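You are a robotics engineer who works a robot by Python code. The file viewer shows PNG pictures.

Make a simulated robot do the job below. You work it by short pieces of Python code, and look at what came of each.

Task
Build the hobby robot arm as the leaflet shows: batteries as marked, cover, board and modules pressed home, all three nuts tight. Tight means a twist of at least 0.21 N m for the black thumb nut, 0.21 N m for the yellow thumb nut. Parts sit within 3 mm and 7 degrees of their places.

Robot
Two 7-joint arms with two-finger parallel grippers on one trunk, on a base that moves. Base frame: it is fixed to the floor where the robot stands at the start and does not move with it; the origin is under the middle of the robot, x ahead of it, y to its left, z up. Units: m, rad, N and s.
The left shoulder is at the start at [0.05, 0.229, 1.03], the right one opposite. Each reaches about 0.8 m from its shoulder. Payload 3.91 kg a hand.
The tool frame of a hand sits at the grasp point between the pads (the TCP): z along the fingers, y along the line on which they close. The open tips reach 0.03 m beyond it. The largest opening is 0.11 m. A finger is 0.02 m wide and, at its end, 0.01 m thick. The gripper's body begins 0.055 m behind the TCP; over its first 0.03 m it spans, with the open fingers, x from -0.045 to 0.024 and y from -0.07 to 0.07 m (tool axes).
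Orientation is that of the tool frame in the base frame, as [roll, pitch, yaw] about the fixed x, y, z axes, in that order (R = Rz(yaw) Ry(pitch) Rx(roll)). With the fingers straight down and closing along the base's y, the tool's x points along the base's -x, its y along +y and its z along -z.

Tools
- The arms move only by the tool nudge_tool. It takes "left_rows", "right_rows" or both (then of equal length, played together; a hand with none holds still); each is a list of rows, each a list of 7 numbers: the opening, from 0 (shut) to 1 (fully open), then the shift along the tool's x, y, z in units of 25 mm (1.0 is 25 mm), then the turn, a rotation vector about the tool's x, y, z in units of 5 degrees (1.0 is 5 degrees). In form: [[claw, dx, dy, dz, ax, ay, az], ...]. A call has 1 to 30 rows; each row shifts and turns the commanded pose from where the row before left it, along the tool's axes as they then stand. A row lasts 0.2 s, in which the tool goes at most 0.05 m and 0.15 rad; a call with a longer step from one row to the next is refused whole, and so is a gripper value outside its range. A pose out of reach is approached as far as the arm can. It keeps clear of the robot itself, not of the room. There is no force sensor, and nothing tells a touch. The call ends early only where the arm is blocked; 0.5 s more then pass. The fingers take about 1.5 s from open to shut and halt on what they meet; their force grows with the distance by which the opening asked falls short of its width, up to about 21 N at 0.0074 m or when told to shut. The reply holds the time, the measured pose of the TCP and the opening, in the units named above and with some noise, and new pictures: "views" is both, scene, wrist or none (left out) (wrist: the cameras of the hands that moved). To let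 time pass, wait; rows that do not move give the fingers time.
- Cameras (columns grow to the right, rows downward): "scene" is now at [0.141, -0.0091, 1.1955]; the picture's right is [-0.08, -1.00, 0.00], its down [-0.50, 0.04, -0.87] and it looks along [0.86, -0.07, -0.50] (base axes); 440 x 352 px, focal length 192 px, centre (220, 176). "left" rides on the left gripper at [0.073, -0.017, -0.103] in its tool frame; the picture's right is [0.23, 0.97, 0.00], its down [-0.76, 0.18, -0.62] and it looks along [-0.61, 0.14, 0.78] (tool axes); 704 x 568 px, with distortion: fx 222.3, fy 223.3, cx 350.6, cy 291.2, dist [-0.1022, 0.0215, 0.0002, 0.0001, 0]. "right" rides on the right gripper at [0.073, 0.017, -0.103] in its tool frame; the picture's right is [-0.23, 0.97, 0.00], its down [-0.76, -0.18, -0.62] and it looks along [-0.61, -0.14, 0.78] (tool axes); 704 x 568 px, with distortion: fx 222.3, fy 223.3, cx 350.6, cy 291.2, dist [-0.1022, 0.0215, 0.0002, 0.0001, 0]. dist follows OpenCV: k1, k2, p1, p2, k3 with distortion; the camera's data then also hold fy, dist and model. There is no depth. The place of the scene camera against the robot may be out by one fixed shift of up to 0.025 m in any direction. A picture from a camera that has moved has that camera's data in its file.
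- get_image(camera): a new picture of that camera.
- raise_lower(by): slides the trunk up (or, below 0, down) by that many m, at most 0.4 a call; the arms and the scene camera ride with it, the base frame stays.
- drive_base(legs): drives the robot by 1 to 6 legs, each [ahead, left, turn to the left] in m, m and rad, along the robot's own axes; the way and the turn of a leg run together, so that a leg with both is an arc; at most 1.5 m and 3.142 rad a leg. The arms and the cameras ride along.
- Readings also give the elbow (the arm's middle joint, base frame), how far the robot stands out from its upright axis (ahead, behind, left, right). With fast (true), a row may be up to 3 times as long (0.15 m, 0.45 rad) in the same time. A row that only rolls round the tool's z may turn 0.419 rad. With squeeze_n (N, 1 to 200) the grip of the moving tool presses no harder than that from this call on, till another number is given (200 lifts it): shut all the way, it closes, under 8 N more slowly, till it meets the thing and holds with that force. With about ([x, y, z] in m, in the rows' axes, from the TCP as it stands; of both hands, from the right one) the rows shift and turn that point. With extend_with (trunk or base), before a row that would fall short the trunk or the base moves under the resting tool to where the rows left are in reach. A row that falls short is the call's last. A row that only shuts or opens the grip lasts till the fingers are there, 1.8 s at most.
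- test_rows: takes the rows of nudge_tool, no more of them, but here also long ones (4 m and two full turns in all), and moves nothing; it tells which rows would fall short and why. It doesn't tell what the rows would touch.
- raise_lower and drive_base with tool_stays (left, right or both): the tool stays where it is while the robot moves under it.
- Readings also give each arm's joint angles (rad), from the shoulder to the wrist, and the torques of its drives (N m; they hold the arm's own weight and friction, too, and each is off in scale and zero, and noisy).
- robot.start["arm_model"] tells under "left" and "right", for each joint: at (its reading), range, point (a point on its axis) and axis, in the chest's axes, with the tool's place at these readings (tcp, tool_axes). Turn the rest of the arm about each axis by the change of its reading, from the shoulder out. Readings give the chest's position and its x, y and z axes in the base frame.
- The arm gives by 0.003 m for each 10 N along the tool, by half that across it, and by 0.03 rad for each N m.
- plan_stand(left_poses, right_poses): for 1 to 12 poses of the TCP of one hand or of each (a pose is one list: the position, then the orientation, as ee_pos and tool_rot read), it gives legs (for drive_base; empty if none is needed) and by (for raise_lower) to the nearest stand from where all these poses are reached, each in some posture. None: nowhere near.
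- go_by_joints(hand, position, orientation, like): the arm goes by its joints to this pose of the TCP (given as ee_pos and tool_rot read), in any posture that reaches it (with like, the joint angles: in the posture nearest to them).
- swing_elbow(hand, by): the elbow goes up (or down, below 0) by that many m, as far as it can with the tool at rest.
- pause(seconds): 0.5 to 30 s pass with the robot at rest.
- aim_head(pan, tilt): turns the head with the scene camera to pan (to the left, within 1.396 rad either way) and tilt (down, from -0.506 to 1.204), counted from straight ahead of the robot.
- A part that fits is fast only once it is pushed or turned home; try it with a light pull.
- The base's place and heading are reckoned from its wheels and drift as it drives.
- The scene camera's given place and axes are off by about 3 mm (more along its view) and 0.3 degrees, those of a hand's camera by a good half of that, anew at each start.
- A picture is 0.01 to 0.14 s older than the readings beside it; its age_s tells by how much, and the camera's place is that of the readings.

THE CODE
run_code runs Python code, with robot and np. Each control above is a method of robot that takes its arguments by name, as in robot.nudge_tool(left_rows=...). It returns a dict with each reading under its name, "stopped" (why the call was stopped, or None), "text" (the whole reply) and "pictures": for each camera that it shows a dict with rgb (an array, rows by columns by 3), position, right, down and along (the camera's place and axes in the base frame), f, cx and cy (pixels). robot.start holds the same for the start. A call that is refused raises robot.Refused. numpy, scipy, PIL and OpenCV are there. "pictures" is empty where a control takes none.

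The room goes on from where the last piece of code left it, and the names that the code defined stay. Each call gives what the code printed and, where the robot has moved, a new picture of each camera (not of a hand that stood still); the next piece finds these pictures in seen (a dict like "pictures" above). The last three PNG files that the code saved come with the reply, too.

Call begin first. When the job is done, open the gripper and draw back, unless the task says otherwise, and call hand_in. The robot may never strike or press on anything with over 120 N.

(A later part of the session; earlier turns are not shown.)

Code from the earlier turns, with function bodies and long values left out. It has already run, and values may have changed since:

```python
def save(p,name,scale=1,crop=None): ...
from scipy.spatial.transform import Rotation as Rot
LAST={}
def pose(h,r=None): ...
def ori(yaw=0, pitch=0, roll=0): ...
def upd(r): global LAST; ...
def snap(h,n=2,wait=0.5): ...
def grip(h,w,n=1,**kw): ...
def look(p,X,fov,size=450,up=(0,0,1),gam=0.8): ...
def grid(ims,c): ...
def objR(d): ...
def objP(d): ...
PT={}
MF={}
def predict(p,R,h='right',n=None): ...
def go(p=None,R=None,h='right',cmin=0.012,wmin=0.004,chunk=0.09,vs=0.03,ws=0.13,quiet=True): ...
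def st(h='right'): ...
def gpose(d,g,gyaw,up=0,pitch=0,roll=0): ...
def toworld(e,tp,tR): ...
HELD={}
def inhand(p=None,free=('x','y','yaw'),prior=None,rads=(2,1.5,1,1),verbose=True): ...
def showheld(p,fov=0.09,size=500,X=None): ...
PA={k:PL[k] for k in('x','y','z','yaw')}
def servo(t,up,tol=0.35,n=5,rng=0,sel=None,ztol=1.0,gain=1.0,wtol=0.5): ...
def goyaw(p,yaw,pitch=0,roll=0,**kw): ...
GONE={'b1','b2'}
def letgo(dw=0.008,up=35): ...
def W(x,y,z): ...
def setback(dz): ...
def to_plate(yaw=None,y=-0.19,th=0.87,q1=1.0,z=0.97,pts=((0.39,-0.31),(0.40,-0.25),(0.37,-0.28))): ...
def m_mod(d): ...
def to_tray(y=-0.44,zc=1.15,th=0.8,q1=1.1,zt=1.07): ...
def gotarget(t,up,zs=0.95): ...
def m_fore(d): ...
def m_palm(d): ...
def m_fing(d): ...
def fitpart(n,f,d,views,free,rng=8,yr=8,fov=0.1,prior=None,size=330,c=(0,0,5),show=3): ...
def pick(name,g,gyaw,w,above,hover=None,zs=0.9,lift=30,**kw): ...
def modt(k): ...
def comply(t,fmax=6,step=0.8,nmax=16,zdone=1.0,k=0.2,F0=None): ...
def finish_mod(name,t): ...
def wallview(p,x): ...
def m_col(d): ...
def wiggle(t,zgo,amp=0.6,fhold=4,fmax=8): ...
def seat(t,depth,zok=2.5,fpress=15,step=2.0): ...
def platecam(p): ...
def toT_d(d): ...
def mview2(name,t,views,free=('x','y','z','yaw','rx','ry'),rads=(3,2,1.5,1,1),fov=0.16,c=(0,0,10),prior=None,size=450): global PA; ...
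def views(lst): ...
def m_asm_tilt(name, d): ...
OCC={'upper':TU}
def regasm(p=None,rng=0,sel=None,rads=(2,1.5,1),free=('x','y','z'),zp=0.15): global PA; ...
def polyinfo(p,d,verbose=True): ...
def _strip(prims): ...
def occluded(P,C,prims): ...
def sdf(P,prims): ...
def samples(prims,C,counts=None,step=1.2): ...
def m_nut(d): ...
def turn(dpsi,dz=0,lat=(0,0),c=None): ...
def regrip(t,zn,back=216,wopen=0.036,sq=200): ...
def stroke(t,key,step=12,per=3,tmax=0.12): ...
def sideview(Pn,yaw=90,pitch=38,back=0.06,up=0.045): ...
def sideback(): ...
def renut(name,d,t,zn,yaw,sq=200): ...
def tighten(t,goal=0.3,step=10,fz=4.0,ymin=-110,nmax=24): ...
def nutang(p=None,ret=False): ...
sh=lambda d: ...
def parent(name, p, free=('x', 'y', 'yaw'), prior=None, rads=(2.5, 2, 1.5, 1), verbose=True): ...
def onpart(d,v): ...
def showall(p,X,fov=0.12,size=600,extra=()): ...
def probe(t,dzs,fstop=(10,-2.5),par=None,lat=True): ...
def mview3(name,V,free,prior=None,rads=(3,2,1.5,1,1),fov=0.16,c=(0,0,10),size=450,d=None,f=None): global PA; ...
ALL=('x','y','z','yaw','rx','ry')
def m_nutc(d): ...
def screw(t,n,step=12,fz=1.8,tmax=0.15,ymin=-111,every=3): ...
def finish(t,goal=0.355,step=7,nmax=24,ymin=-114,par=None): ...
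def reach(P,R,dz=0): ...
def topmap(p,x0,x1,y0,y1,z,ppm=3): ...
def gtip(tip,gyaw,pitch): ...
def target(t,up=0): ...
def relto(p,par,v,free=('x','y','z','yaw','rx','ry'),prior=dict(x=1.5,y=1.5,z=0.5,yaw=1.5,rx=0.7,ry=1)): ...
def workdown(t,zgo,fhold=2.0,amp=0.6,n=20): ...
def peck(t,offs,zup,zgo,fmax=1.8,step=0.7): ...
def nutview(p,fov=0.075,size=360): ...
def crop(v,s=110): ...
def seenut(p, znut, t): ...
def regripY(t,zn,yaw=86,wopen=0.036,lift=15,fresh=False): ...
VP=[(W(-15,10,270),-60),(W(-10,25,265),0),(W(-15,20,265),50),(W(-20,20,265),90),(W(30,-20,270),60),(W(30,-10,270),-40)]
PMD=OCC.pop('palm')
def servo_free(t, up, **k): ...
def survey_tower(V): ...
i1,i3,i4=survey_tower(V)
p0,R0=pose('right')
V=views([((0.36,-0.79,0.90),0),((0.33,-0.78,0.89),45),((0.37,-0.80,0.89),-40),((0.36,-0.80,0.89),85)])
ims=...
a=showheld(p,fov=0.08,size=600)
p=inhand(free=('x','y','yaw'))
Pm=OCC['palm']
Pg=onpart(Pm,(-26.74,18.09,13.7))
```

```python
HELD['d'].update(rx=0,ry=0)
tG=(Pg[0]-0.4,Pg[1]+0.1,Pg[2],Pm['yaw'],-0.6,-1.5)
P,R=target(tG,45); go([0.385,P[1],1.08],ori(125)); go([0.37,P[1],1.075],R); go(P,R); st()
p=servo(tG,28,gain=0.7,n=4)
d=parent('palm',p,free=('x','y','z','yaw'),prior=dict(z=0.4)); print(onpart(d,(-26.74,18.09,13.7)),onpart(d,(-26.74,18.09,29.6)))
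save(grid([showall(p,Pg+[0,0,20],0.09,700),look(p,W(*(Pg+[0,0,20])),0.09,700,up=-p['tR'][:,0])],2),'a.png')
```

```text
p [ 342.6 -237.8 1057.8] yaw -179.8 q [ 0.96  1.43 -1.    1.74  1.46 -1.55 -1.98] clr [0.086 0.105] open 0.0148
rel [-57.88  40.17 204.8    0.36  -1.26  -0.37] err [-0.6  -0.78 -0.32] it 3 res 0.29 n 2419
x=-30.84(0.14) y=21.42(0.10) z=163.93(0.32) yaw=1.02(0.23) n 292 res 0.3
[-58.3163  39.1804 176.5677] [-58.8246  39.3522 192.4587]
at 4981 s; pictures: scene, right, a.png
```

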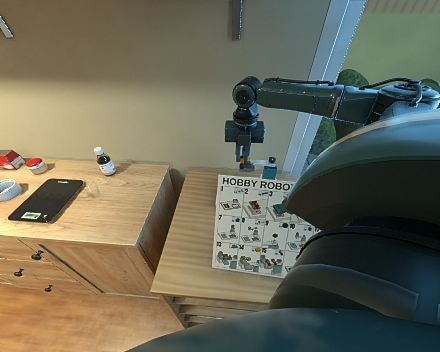

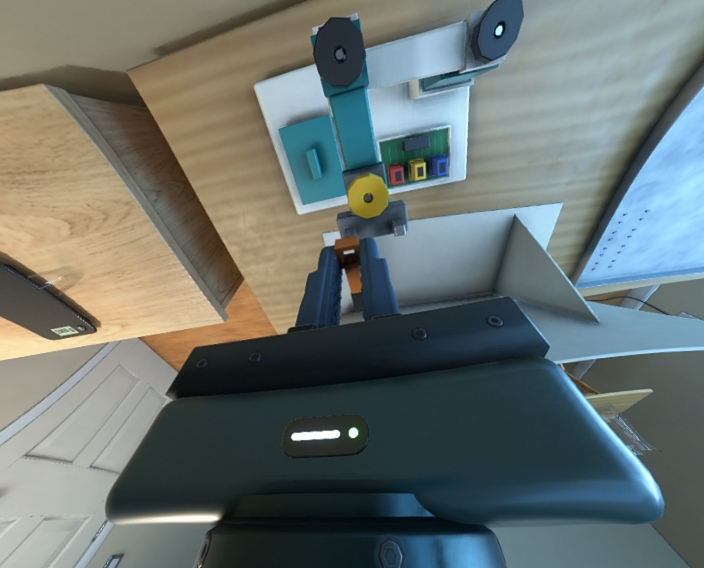

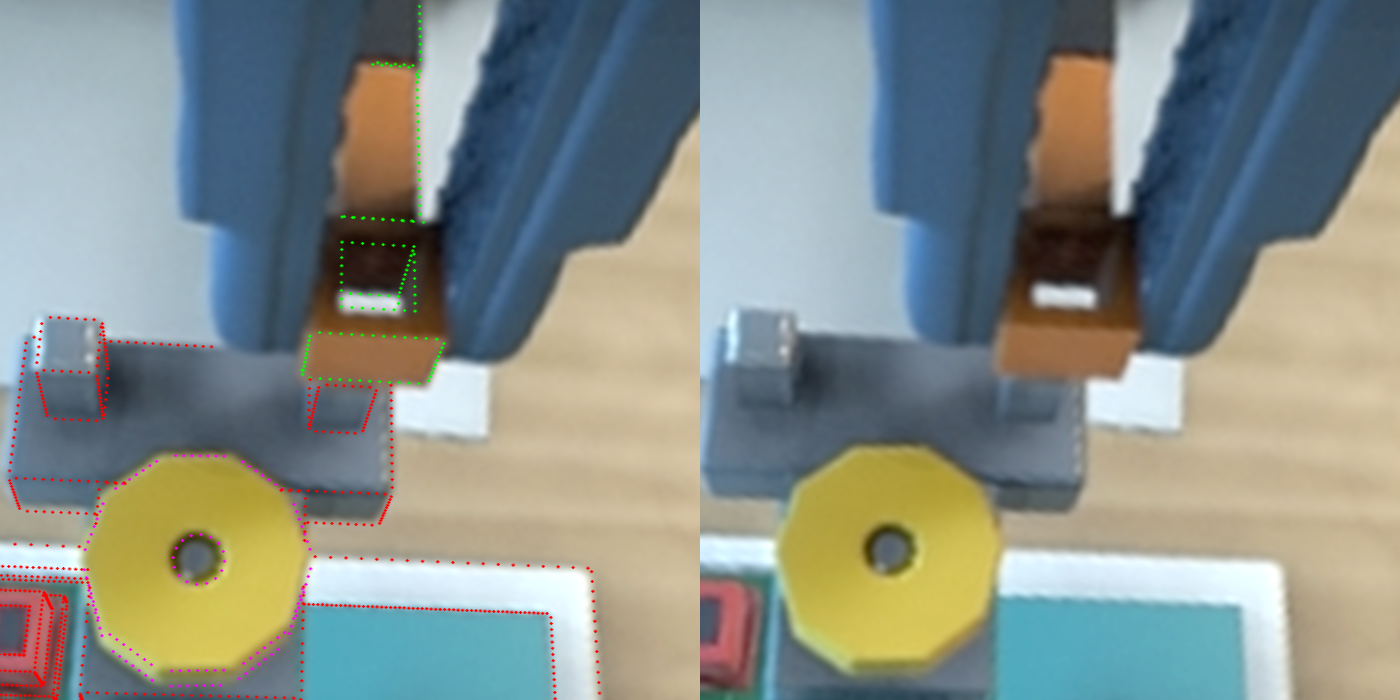

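```python
tG=(-58.7,39.3,Pg[2],0.7,-0.6,-1.5); IM=[]
p=servo(tG,19,gain=0.6,n=5,tol=0.3)
r=peck(tG,[(0,0)],17.5,10.0,fmax=1.6,step=0.8); print(r)
save(grid(IM,1),'a.png')
```

```text
rel [-59.26  39.02 195.69   0.36  -1.26  -0.39] err [ 0.56  0.28 -0.21] it 4 res 0.29 n 2444
rel [-58.44  39.92 194.17   0.35  -1.34  -0.36] err [-0.27 -0.62 -0.2 ] it 5 res 0.31 n 2407
(0, 0) z16.7(0.3,0.4)F-0.4 z16.0(-0.7,0.5)F-0.6 z14.2(-0.6,0.5)F-0.6 z13.7(0.2,0.6)F-0.5 z13.0(0.2,0.4)F-0.4 z13.1(0.3,0.5)F-0.6 z12.3(0.1,0.7)F-0.4 z10.2(0.1,-0.5)F-0.3 z9.0(0.1,0.1)F-0.5
(-58.7, 39.3, np.float64(176.4721011248326), 0.7, -0.6, -1.5)
at 5012 s; pictures: scene, right, a.png
```

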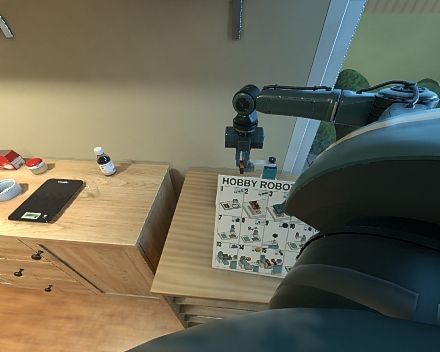

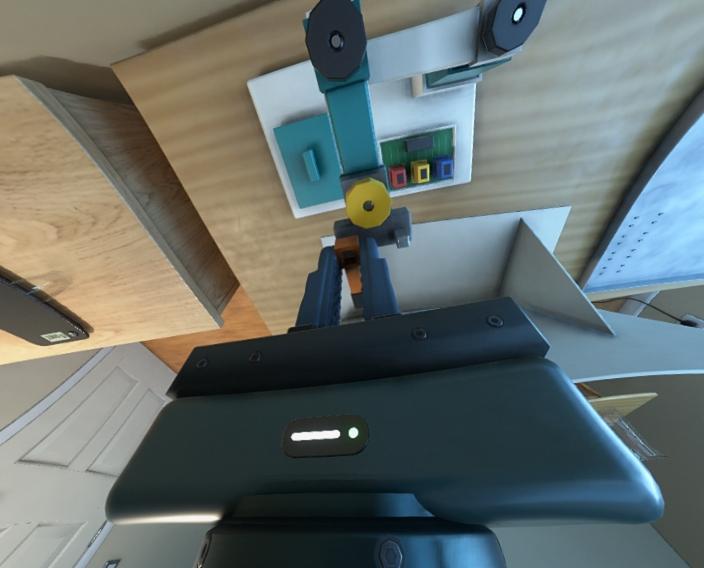

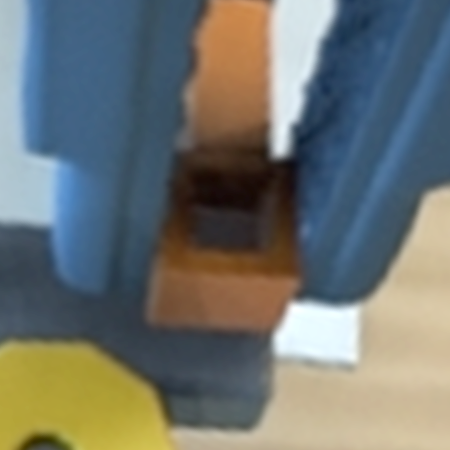

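```python
p=comply(tG,fmax=2.5,step=1.0,nmax=18,zdone=0.0,k=0.15)
a=look(p,objP(toworld(HELD['d'],p['tp'],p['tR']))+[0,0,0.01],0.08,600,up=-p['tR'][:,0])
letgo(dw=0.008,up=45)
p=regasm(); OCC['fB']=dict(sh(PT['fB']),x=-58.4,y=39.3,z=176.4,yaw=0.7,rx=-0.6,ry=-2)
save(grid([a,showall(p,Pg+[-10,-10,10],0.11,600)],2),'a.png')
```

```text
z9.1(0.1,0.2)F(-0.3,-0.2,-0.6) z7.4(0.1,0.1)F(-0.4,-0.5,-0.5) z6.1(1.0,0.3)F(-0.7,-1.0,-0.5) z5.8(-0.1,1.3)F(-0.6,-0.3,-0.4) z5.1(-0.0,1.2)F(-0.5,-0.1,-0.4) z3.7(0.4,1.3)F(-0.3,-0.5,-0.7) z3.8(0.5,1.2)F(-1.1,-0.5,-0.6) z2.4(0.5,0.4)F(-0.3,-0.7,-0.5) z0.8(0.4,1.4)F(-0.8,-1.0,-0.6) z0.3(0.2,1.5)F(-0.3,-0.9,-0.0) z-0.2(0.1,1.6)F(0.5,-0.6,0.8) z-0.4(-0.1,1.1)F(1.2,-1.1,1.9) z-1.8(-0.4,1.6)F(0.9,-1.3,2.6)
F at release [ 0.1 -1.7 -1.1]
at 5044 s; pictures: scene, right, a.png
```

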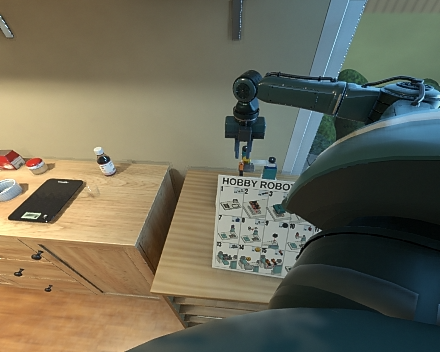

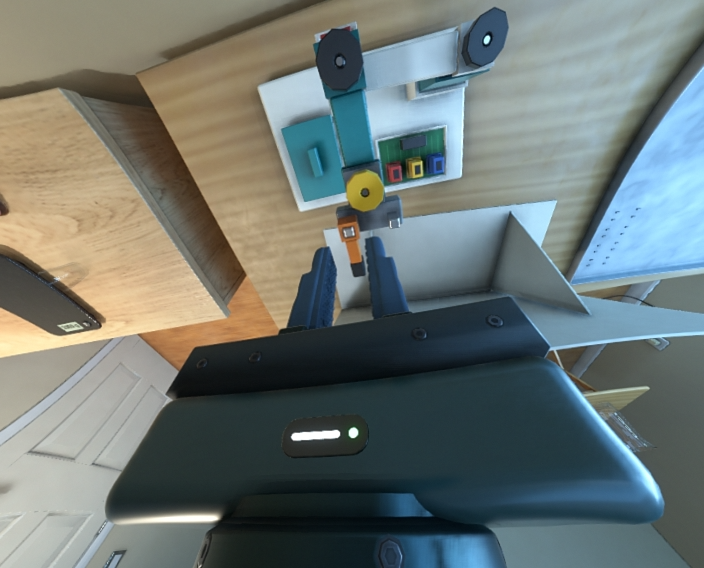

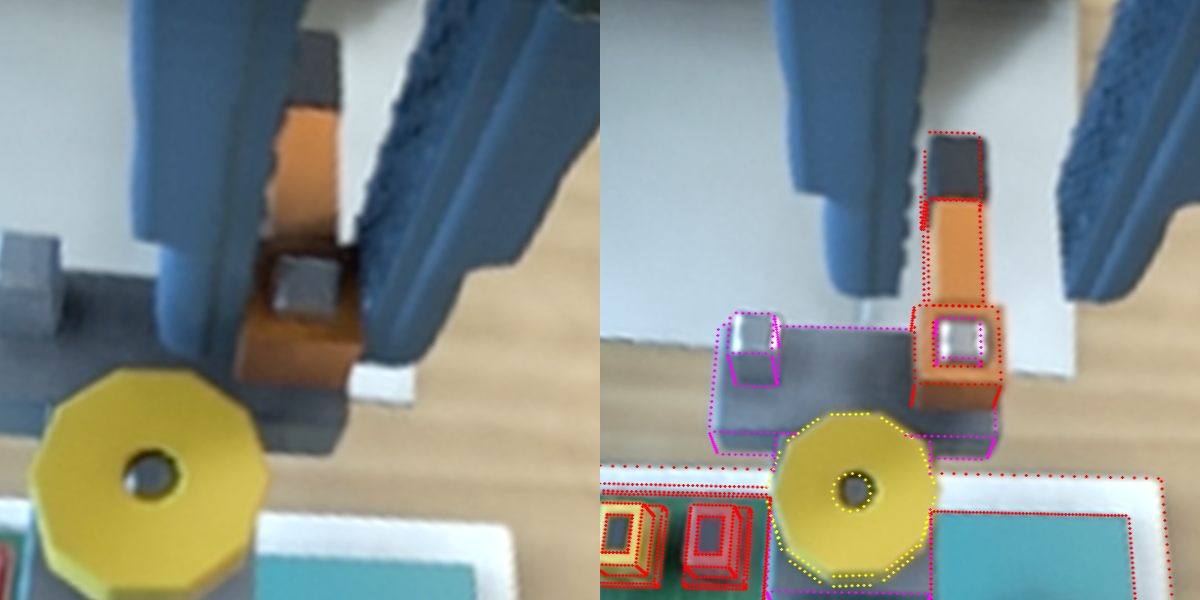

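```python
p0,R0=pose('right'); go([p0[0]+0.03,p0[1],1.09],R0); go([0.40,-0.29,1.11],ori(110)); goyaw([0.42,-0.32,1.11],50)
to_tray(th=0.75,zt=1.11)
grip('right',0.05)
V=views([((0.40,-0.79,0.90),20),((0.40,-0.80,0.89),80)])
ims=fitpart('fA',MF['fA'],PT['fA'],V,['yaw'],rng=14,yr=6,fov=0.08,c=(-20,0,5),size=400,show=2); PT['fA'].pop('_off',None)
P,R=gpose(PT['fA'],(-3.5,0,32.6),180,30); print(predict(P,R,'right'))
p=pick('fA',(-3.5,0,32.6),180,0.028,above=14,hover=32,zs=0.88,lift=30)
print(sh(HELD['d']),LAST['right_opening']); save(showheld(p,fov=0.08,size=500),'a.png')
```

```text
base [-0.2747 -0.4385  0.7447] chest z 1.2811
fA: x=411.37(0.58) y=-788.47(0.59) yaw=-19.49(0.25) n 540 res 0.24
(array([0.1554, 0.048 ]), 0.3040575975155768, np.float64(1.3018598661291296e-08), array([ 0.9734,  1.6216, -1.4817,  1.0433,  1.8699, -1.1534, -2.6979]))
clear {'fA': 6.4, 'floor': 2.6}
p [ 408.1 -786.6  847.6] yaw 160.3 q [ 0.92  1.63 -1.44  1.06  1.87 -1.14 -2.68] clr [0.156 0.049] open 0.0275
fA at [ 409.4 -788.7  783.3  -19.7] left err [-1.4 -0.8  0.2] [-0.   0.4  0.1] res 0.24 n 287 it 0
fA at [ 409.7 -789.1  783.3  -19.6] left err [-0.2  0.5 -1.2] [-0.1 -0.1  0.2] res 0.22 n 278 it 3
down [(4, 0.3), (7, -0.6), (10, -0.4), (13, -0.8)] F [-0.2 -0.1  0.8]
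fA at [ 409.6 -788.2  783.3  -19.8] left err [-0.2  0.2  0.4] [-0.  -0.1  0.1] res 0.29 n 268 it 2
opening 0.0145 in hand {'x': -3.19, 'y': 0.05, 'z': -32.18, 'yaw': 179.55, 'rx': -0.24, 'ry': 0.36}
x=-2.97(0.13) y=-0.04(0.13) yaw=179.71(0.34) n 143 res 0.27
{'x': -2.97, 'y': -0.04, 'z': -32.18, 'yaw': 179.71, 'w': 15.15, 'i': 8.4, 'h': 12.3, 'p0': 29.87, 'p1': 45.5, 'bw': 9.9, 'bh': 12.4, 'pw': 10.8, 'ph': 12.8, 'ry': 0.36, 'rx': -0.24} 0.0145
at 5085 s; pictures: scene, right, left, a.png
```

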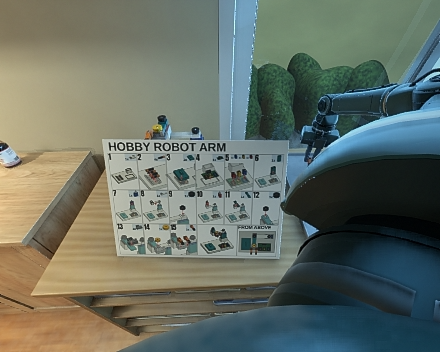

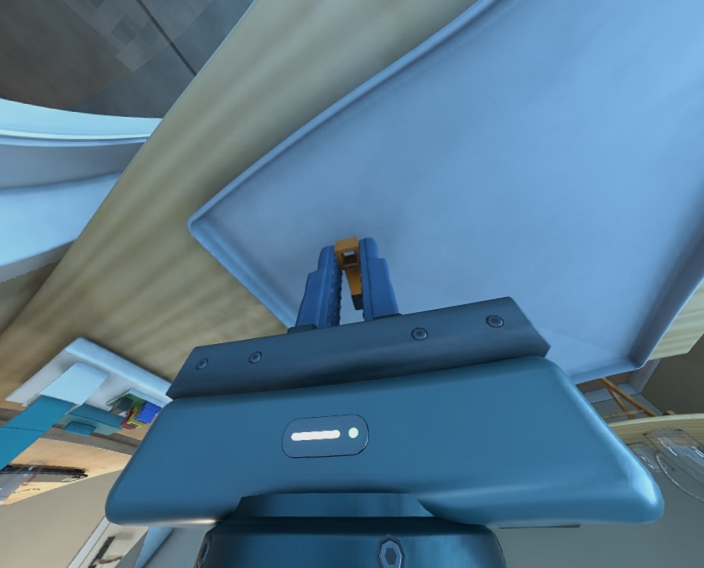

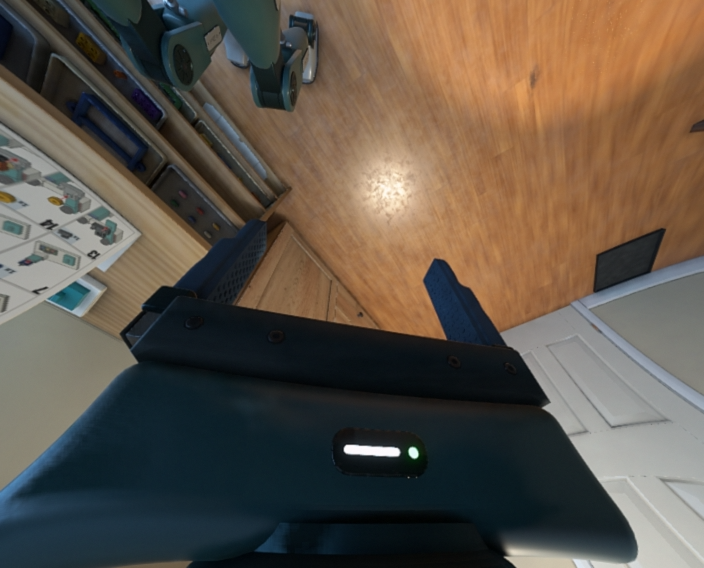

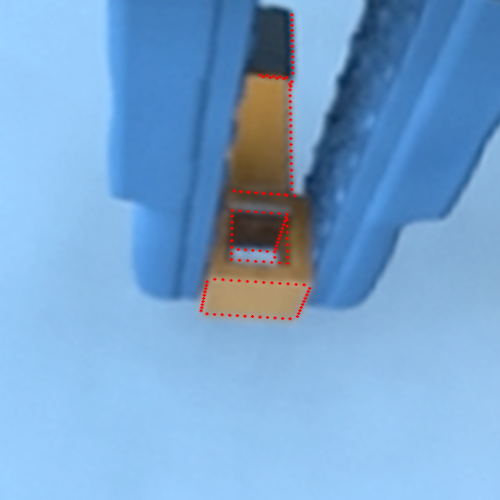

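```python
p0,R0=pose('right'); go([0.38,p0[1],0.92],ori(100))
r=to_plate(yaw=70,y=-0.24,z=1.08,pts=((0.40,-0.31),(0.42,-0.24),(0.39,-0.28)))
p=inhand(free=('x','y','yaw')); HELD['d'].update(rx=0,ry=0)
Pm=OCC['palm']; Pg=onpart(Pm,(-26.74,-18.09,13.7)); print(Pg)
tG=(Pg[0]-0.4,Pg[1]+0.4,Pg[2],Pm['yaw'],-0.6,-1.7)
P,R=target(tG,45); go([0.385,P[1],1.08],ori(125)); go([0.37,P[1],1.075],R); go(P,R); st()
p=servo(tG,32,gain=0.7,n=4)
d=parent('palm',p,free=('x','y','z','yaw'),prior=dict(z=0.4)); print(onpart(d,(-26.74,-18.09,13.7)),onpart(d,(-26.74,-18.09,29.6)))
d2=parent('nuty',p,free=('x','y')); d3=parent('fB',p,free=('x','y','yaw'))
sv=OCC['palm']; OCC['palm']=d
save(grid([showall(p,Pg+[0,0,20],0.09,700),look(p,W(*(Pg+[0,0,20])),0.09,700,up=-p['tR'][:,0])],2),'a.png')
```

```text
base [-0.277  -0.2394  0.8734] chest z 1.2773
stance [ 403.75 -281.07  804.51   -0.71    0.28] sd [0.48 0.44 0.37 0.07 0.02]
x=-2.99(0.14) y=-0.16(0.12) yaw=179.88(0.31) n 143 res 0.29
[-57.7942   3.1136 176.8831]
p [ 343.5 -274.6 1056.7] yaw 180.0 q [ 0.92  1.56 -1.    1.78  1.51 -1.49 -2.04] clr [0.086 0.104] open 0.0145
rel [-57.92   3.72 207.38   0.23  -2.03  -0.59] err [-0.28 -0.21  1.5 ] it 3 res 0.34 n 2460
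x=-31.21(0.13) y=22.50(0.11) z=163.76(0.35) yaw=0.24(0.24) n 265 res 0.29
[-58.3011   4.4565 176.8109] [-58.807    4.6352 192.7019]
x=-31.50(0.11) y=21.94(0.12) n 113 res 0.21
x=-58.93(0.18) y=40.75(0.13) yaw=1.03(0.82) n 112 res 0.18
at 5109 s; pictures: scene, right, left, a.png
```

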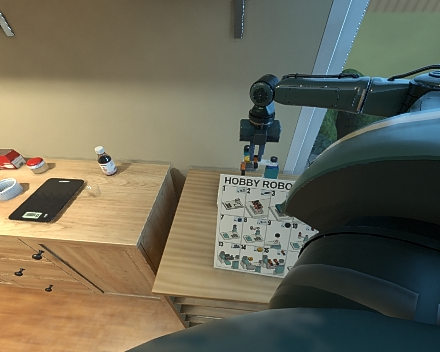

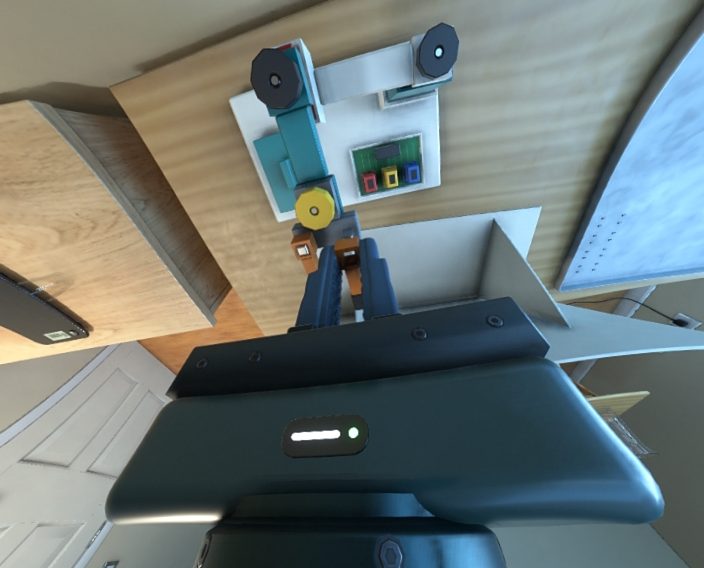

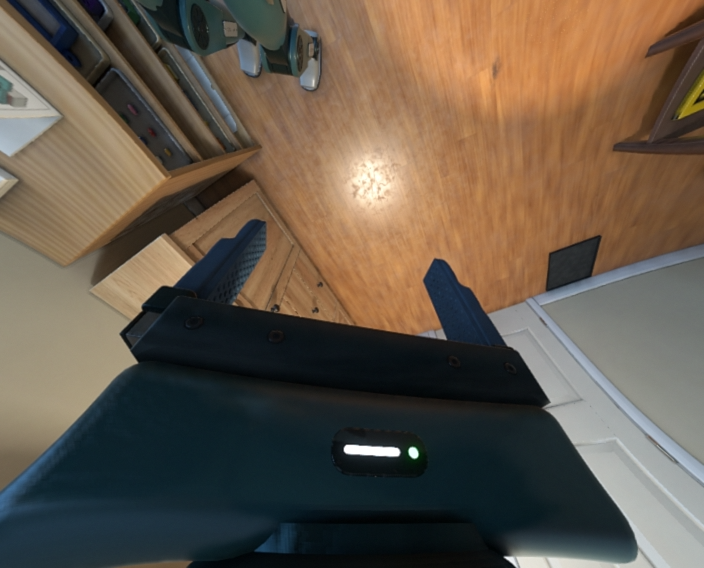

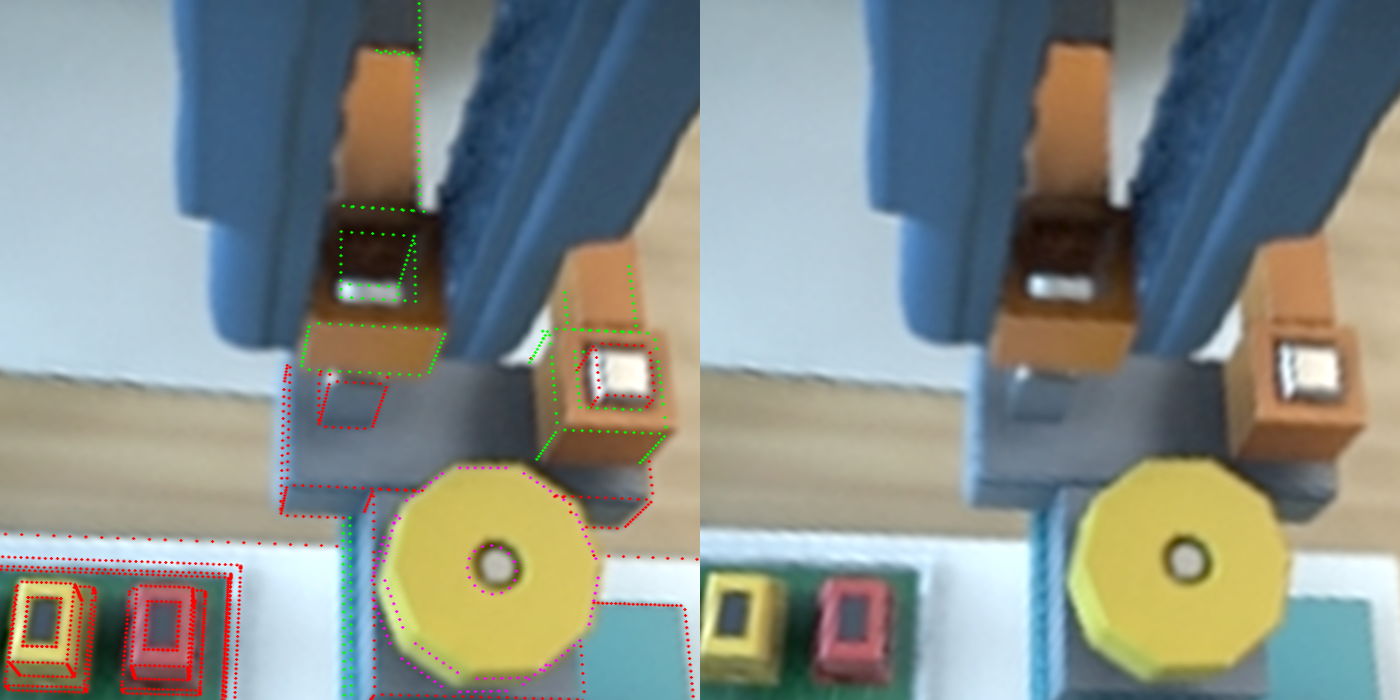

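```python
OCC['nuty'].update(x=d2['x'],y=d2['y']); OCC['fB'].update(x=d3['x'],y=d3['y'])
tG=(-58.75,4.3,Pg[2],0.4,-0.6,-1.7); IM=[]
p=servo(tG,19,gain=0.6,n=5,tol=0.3)
r=peck(tG,[(0,0)],17.5,10.0,fmax=1.6,step=0.8); print(r)
save(grid(IM,1),'a.png')
```

```text
rel [-59.07   4.12 196.28   0.24  -1.99  -0.49] err [ 0.33  0.18 -0.39] it 4 res 0.35 n 2387
rel [-58.86   4.86 194.36   0.21  -2.01  -0.55] err [ 0.11 -0.56  0.03] it 5 res 0.33 n 2430
(0, 0) z17.5(-0.1,0.6)F0.0 z16.2(-0.1,-0.5)F0.1 z14.9(-0.0,-0.4)F-0.1 z14.3(-0.1,0.5)F-0.2 z13.0(-0.1,0.5)F-0.0 z13.0(-0.1,0.5)F-0.0 z11.2(-0.2,-0.5)F-0.0 z11.2(-0.1,-0.5)F0.0 z10.8(-0.0,-0.5)F-0.2 z8.9(-0.2,-0.6)F-0.0
(-58.75, 4.3, np.float64(176.883144014563), 0.4, -0.6, -1.7)
at 5140 s; pictures: scene, right, a.png
```

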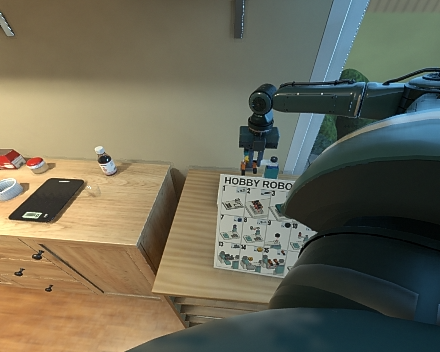

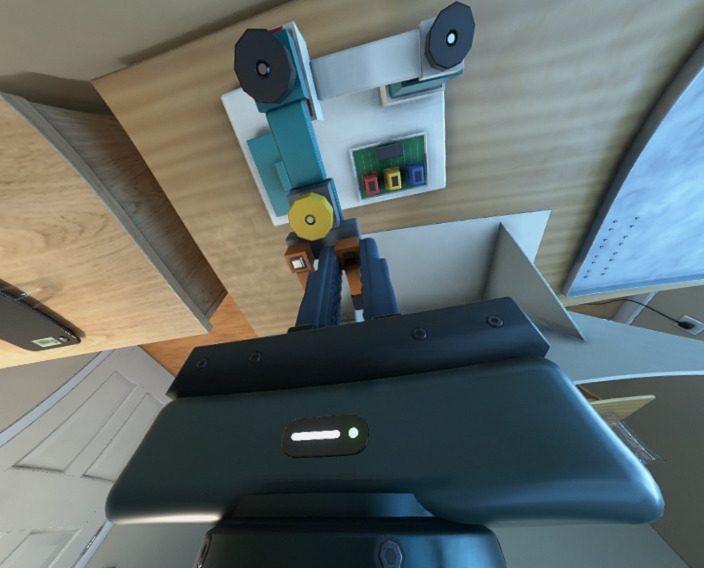

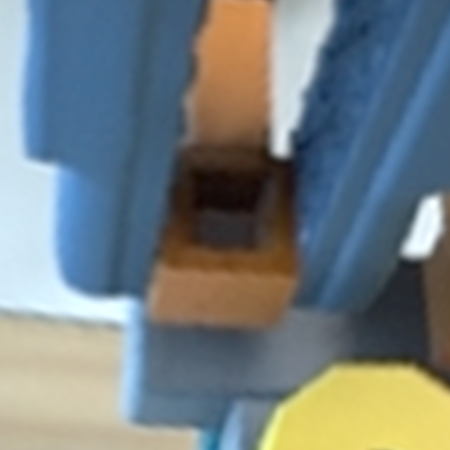

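```python
p=comply(tG,fmax=2.2,step=1.0,nmax=18,zdone=0.0,k=0.15)
letgo(dw=0.007,up=50)
OCC['fA']=dict(sh(PT['fA']),x=-58.4,y=4.2,z=176.6,yaw=0.4,rx=-0.6,ry=-2)
p0,R0=pose('right'); go([p0[0]+0.03,p0[1],1.08],R0); go(W(-20,20,275),ori(120)); grip('right',0.10)
VP2=[(W(-35,20,272),90),(W(-30,20,272),45),(W(-20,22,272),0),(W(-30,15,275),-60),(W(30,-20,275),60),(W(30,-10,275),-40)]
V=views(VP2)
i1,i3,i4=survey_tower(V)
ia=mview3('fA',V[:4],ALL,c=(-15,18,8),fov=0.11,rads=(3,2,1.5,1,1),prior=dict(rx=2,ry=3))
ib=mview3('fB',V[:4],ALL,c=(-15,-18,8),fov=0.11,rads=(3,2,1.5,1,1),prior=dict(rx=2,ry=3))
Pm=OCC['palm']
for k in('fA','fB','nuty'): print(k,'in palm frame',np.round(objR(Pm).T@(objP(OCC[k])-objP(Pm))*1e3,2),np.round(Rot.from_matrix(objR(Pm).T@objR(OCC[k])).as_euler('ZYX',degrees=True),1))
save(grid(ib+[look(p,W(-20,-10,130),0.3,450) for p in V[:4]],4),'a.png')
```

```text
z8.3(-0.2,-0.5)F(-0.3,-0.1,-0.0) z8.1(-0.1,-0.4)F(-0.1,-0.1,0.1) z6.9(0.0,-0.1)F(-0.6,-0.7,-0.4) z5.7(0.1,-0.1)F(-0.4,-0.3,-0.0) z4.4(0.1,0.0)F(-0.5,-0.1,-0.1) z3.3(0.1,0.1)F(-0.5,-0.2,0.1) z2.0(0.2,-0.1)F(-0.4,-0.2,-0.1) z1.4(0.0,0.0)F(-0.1,-0.1,0.2) z0.8(-0.0,0.3)F(0.1,-0.3,0.8) z0.1(-0.2,0.3)F(-0.0,-0.4,1.3) z-0.4(-0.4,0.3)F(0.9,-0.6,2.7)
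F at release [-1.1 -1.4 -0.4]
palm on plate: x=-30.34(0.12) y=21.98(0.13) z=162.57(0.34) yaw=0.09(0.15) rx=-0.52(0.31) ry=-2.66(0.28) n 1007 res 0.39
nuty on plate: x=-31.32(0.12) y=22.09(0.11) z=176.43(0.34) yaw=20.58(1.49) n 457 res 0.23
nutB on plate: x=44.01(0.16) y=23.04(0.11) z=171.10(0.29) yaw=3.78(1.59) n 590 res 0.25
forearm {'x': 44.01, 'y': 22.64, 'z': 158.3, 'yaw': 0.73, 'rx': -1.5, 'ry': -2.04}
upper on plate: x=43.90(0.13) y=-83.49(0.09) z=111.97(0.26) yaw=-0.95(0.08) rx=-1.41(0.17) ry=0.12(0.28) n 2290 res 0.21
fA on plate: x=-57.74(0.11) y=4.09(0.13) z=177.94(0.32) yaw=0.12(0.16) rx=-1.73(0.48) ry=-4.77(0.49) n 1078 res 0.33
fB on plate: x=-57.82(0.12) y=39.98(0.13) z=176.92(0.33) yaw=-0.18(0.18) rx=-0.92(0.52) ry=-3.89(0.52) n 1003 res 0.29
fA in palm frame [-26.68 -17.99  16.46] [ 0.  -2.1 -1.2]
fB in palm frame [-26.76  17.9   15.77] [-0.3 -1.2 -0.4]
nuty in palm frame [-0.34 -0.01 13.88] [20.5  2.3 -0.1]
at 5190 s; pictures: scene, right, a.png
```

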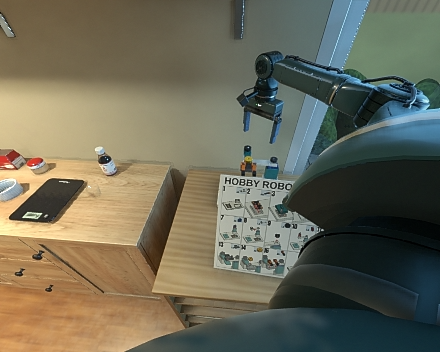

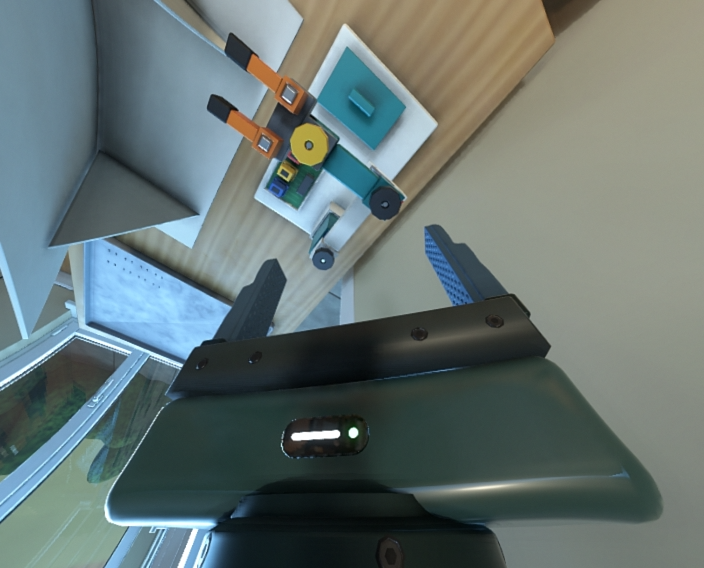

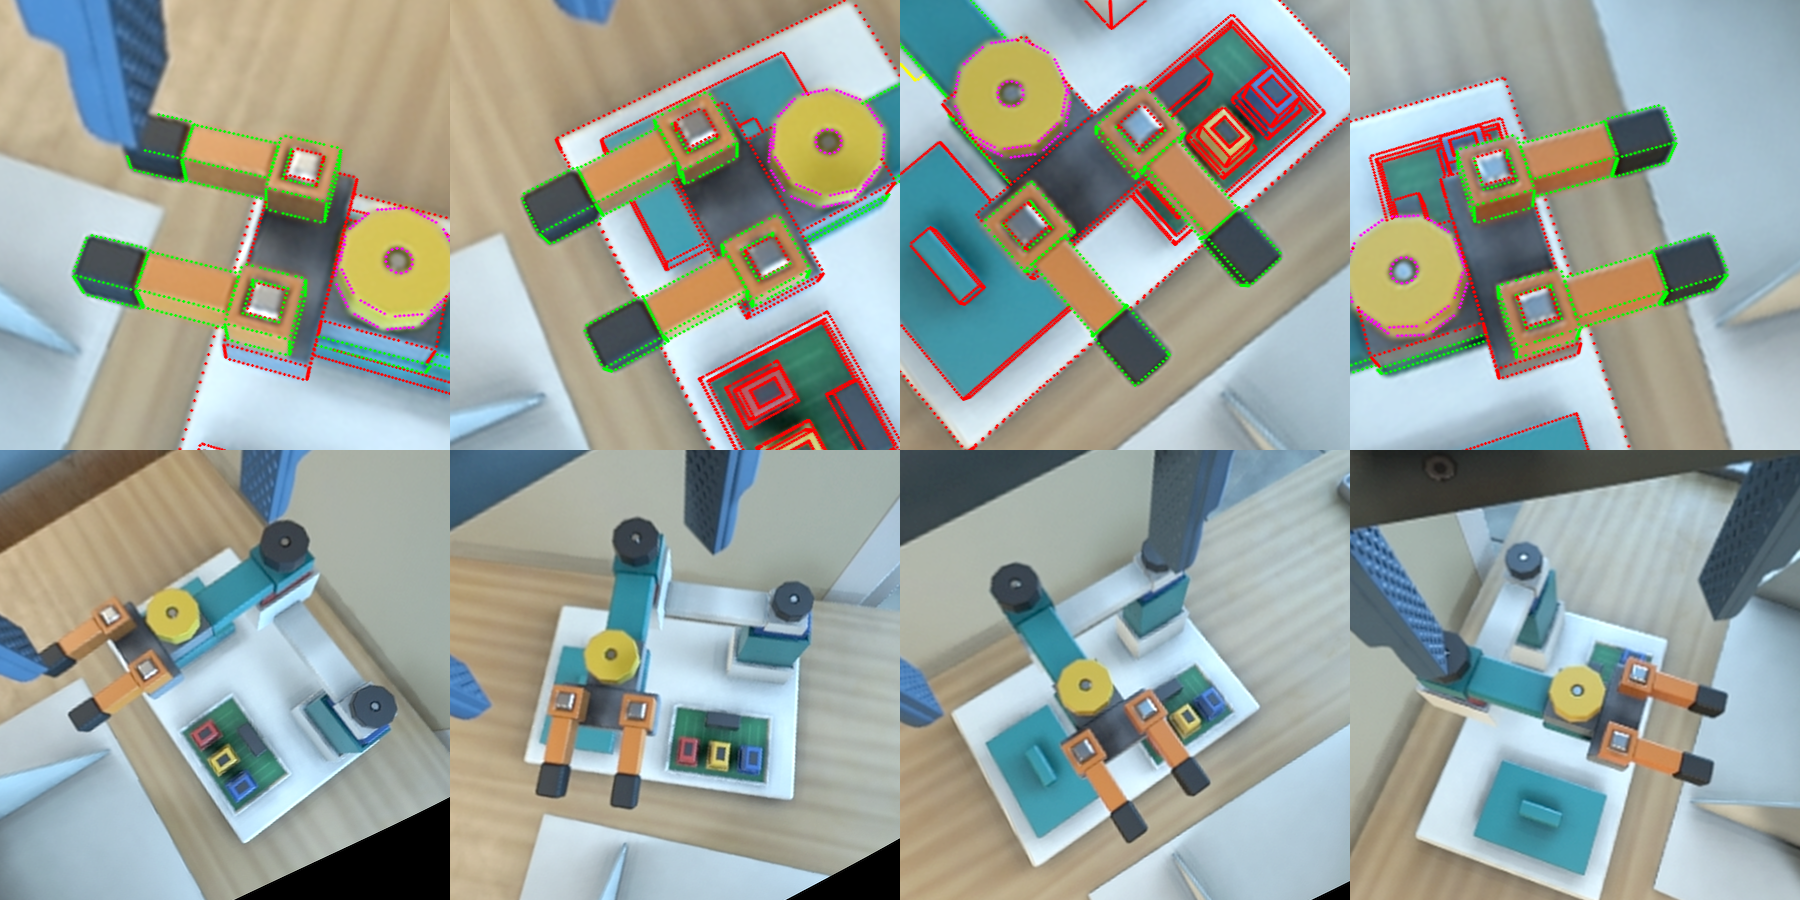

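```python
grip('right',0.07)
Pn=W(-55,4,180)
goyaw(Pn+[0.02,-0.04,0.10],60)
p=sideview(Pn,yaw=90,pitch=40,back=0.055,up=0.035); SV2=p
save(grid([look(p,W(-55,4,178),0.08,800,gam=0.7),look(p,W(45,10,150),0.12,800,gam=0.8)],2),'a.png'); print(p['position']-Pn)
```

```text
p [ 348.6 -331.5 1017.4] yaw 90.2 q [ 1.02  1.87 -1.57  1.65  2.54 -0.78 -1.49] clr [0.054 0.141] open 0.0701
[-0.0191 -0.1779  0.0655]
at 5198 s; pictures: scene, right, a.png
```

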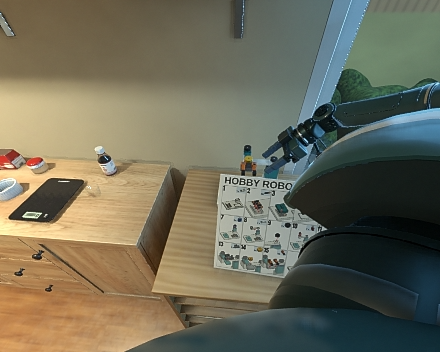

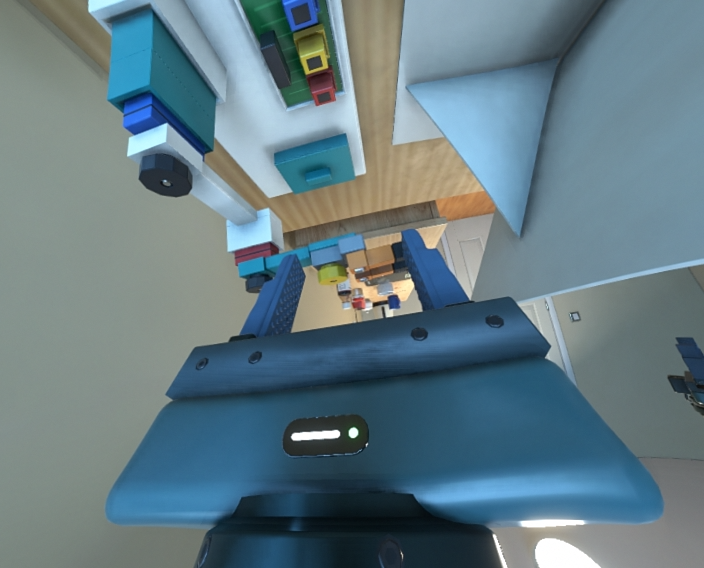

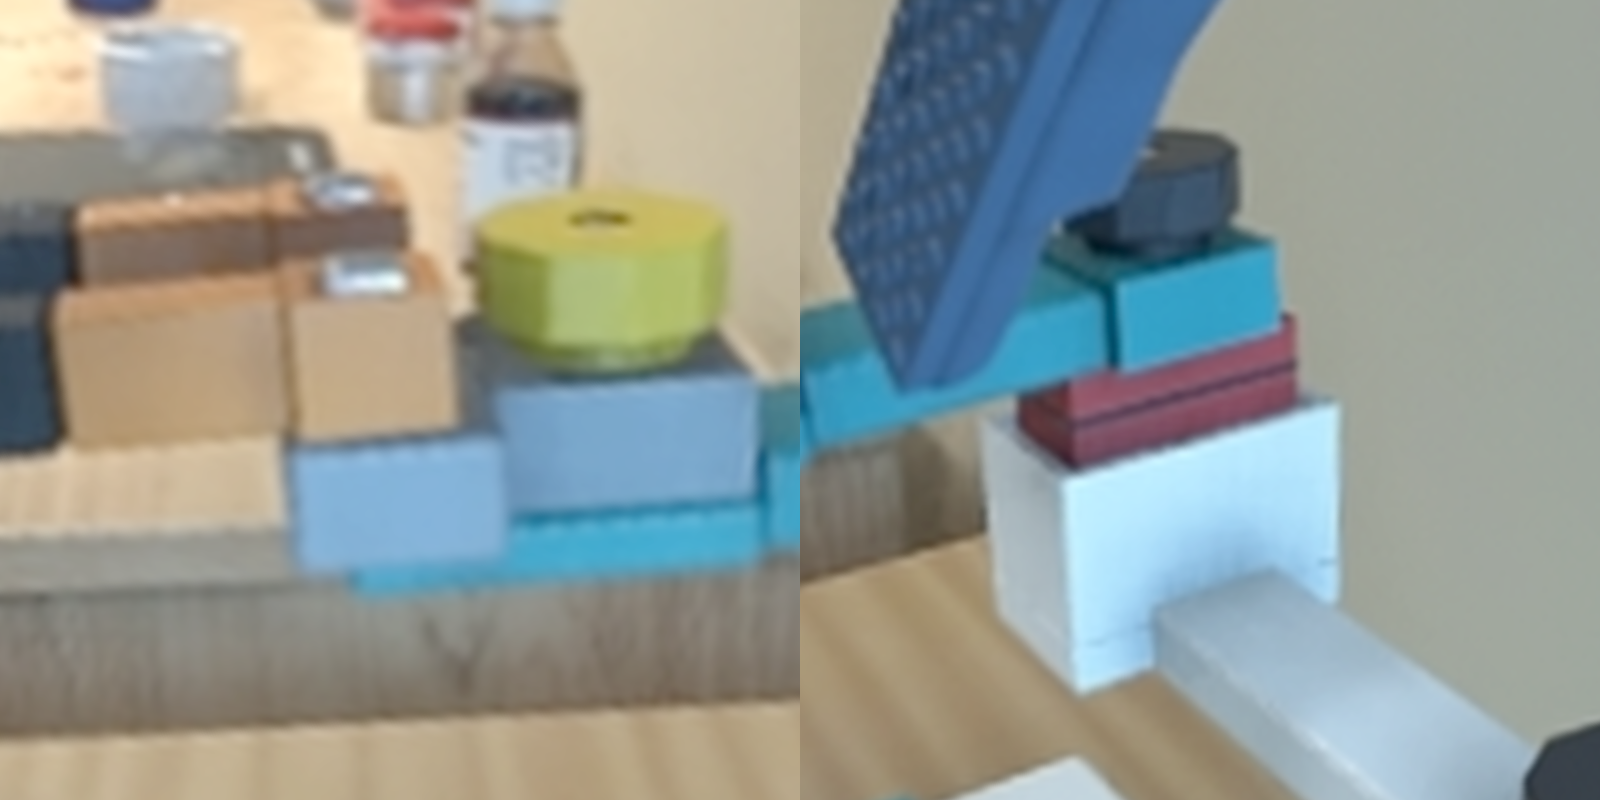

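```python
sideback(); goyaw(W(10,-50,280),60); grip('right',0.10)
V2=views([(W(45,-75,250),60),(W(45,-75,250),0),(W(40,-70,255),-50),(W(35,-60,255),90)])
MF['nutA']=m_nutc; OCC['nutA']=dict(x=44.2,y=-83.3,z=124.8,yaw=26,r=13.95,ri=3.1,h=10,c=4,rc=9.7)
best=None
for y0 in (8,20,32):
    OCC['nutA'].update(x=44.2,y=-83.3,z=124.8,yaw=y0); ia=mview3('nutA',V2,('x','y','z','yaw'),c=(0,0,8),fov=0.07,rads=(3,2,1.5,1,1))
print('at the end of tightening it stood at',(-60.8+14.4+0.5)%36)
ims=[]
for p in V2:
    regasm(p,free=('x','y','z','yaw')); print(np.round([PA['x'],PA['y'],PA['z'],PA['yaw'],PA['_res']],2),PA['_n'])
    ims.append(showall(p,(-20,-10,15),0.22,450))
save(grid(ia+ims,4),'a.png')
```

```text
nutA on plate: x=43.25(0.15) y=-82.93(0.12) z=125.72(0.45) yaw=-3.29(1.91) n 397 res 0.34
nutA on plate: x=43.32(0.15) y=-82.91(0.12) z=125.72(0.45) yaw=25.69(1.88) n 402 res 0.31
nutA on plate: x=43.29(0.15) y=-82.93(0.12) z=125.74(0.45) yaw=26.90(1.87) n 401 res 0.33
at the end of tightening it stood at 26.1
[ 407.18 -280.68  804.6    -0.34    0.4 ] 2651
[ 404.92 -281.16  804.54   -0.7     0.33] 1840
[ 405.62 -280.93  804.4    -0.55    0.3 ] 2370
[ 406.37 -281.27  804.5    -0.47    0.37] 2572
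at 5214 s; pictures: scene, right, a.png
```

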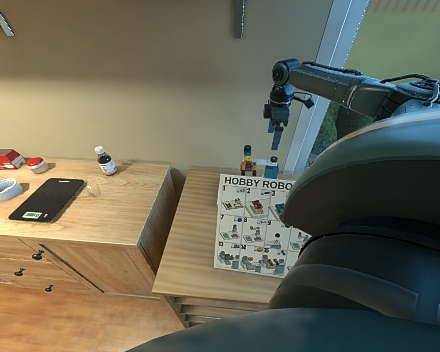

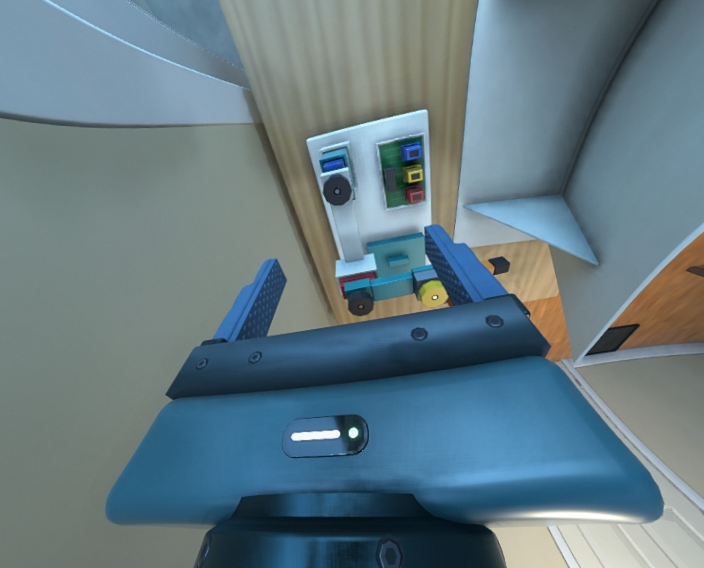

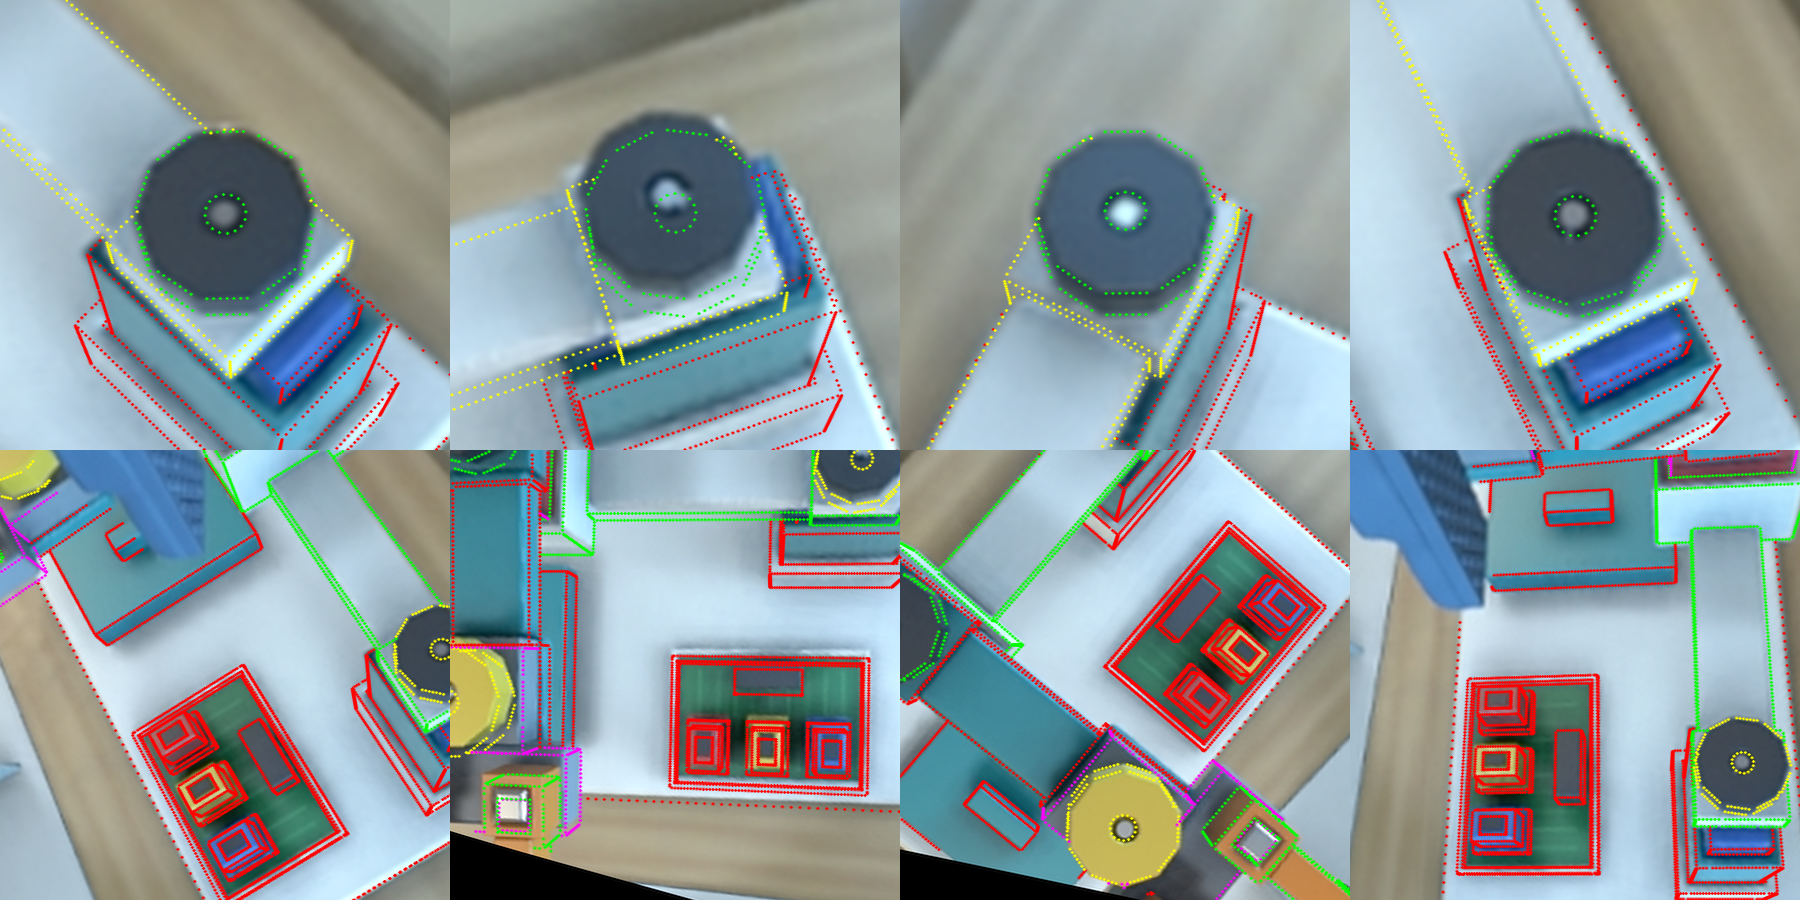

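```python
p0,R0=pose('right'); go([p0[0],p0[1],1.13],R0); goyaw([0.40,-0.44,1.17],60); grip('right',0.11)
upd(robot.pause(seconds=10)); p=snap('right',n=3); s=snap('scene',n=3); st()
regasm(p,rng=6); print(np.round([PA['x'],PA['y'],PA['z'],PA['yaw'],PA['_res']],2))
save(grid([look(p,W(0,-10,100),0.33,750),look(s,W(-60,-60,60),0.7,750)],2),'a.png')
goyaw([0.38,-0.55,1.19],30); st()
```

```text
p [ 400.3 -440.1 1170.3] yaw 60.0 q [ 0.85  1.86 -0.82  1.44  1.76 -1.65 -0.51] clr [0.15  0.076] open 0.11
[ 406.47 -280.65  803.05   -0.34    0.27]
p [ 380.3 -552.7 1189.1] yaw 30.2 q [ 0.96  2.06 -1.04  1.34  1.85 -1.61 -0.29] clr [0.166 0.106] open 0.11
at 5229 s; pictures: scene, right, a.png
```

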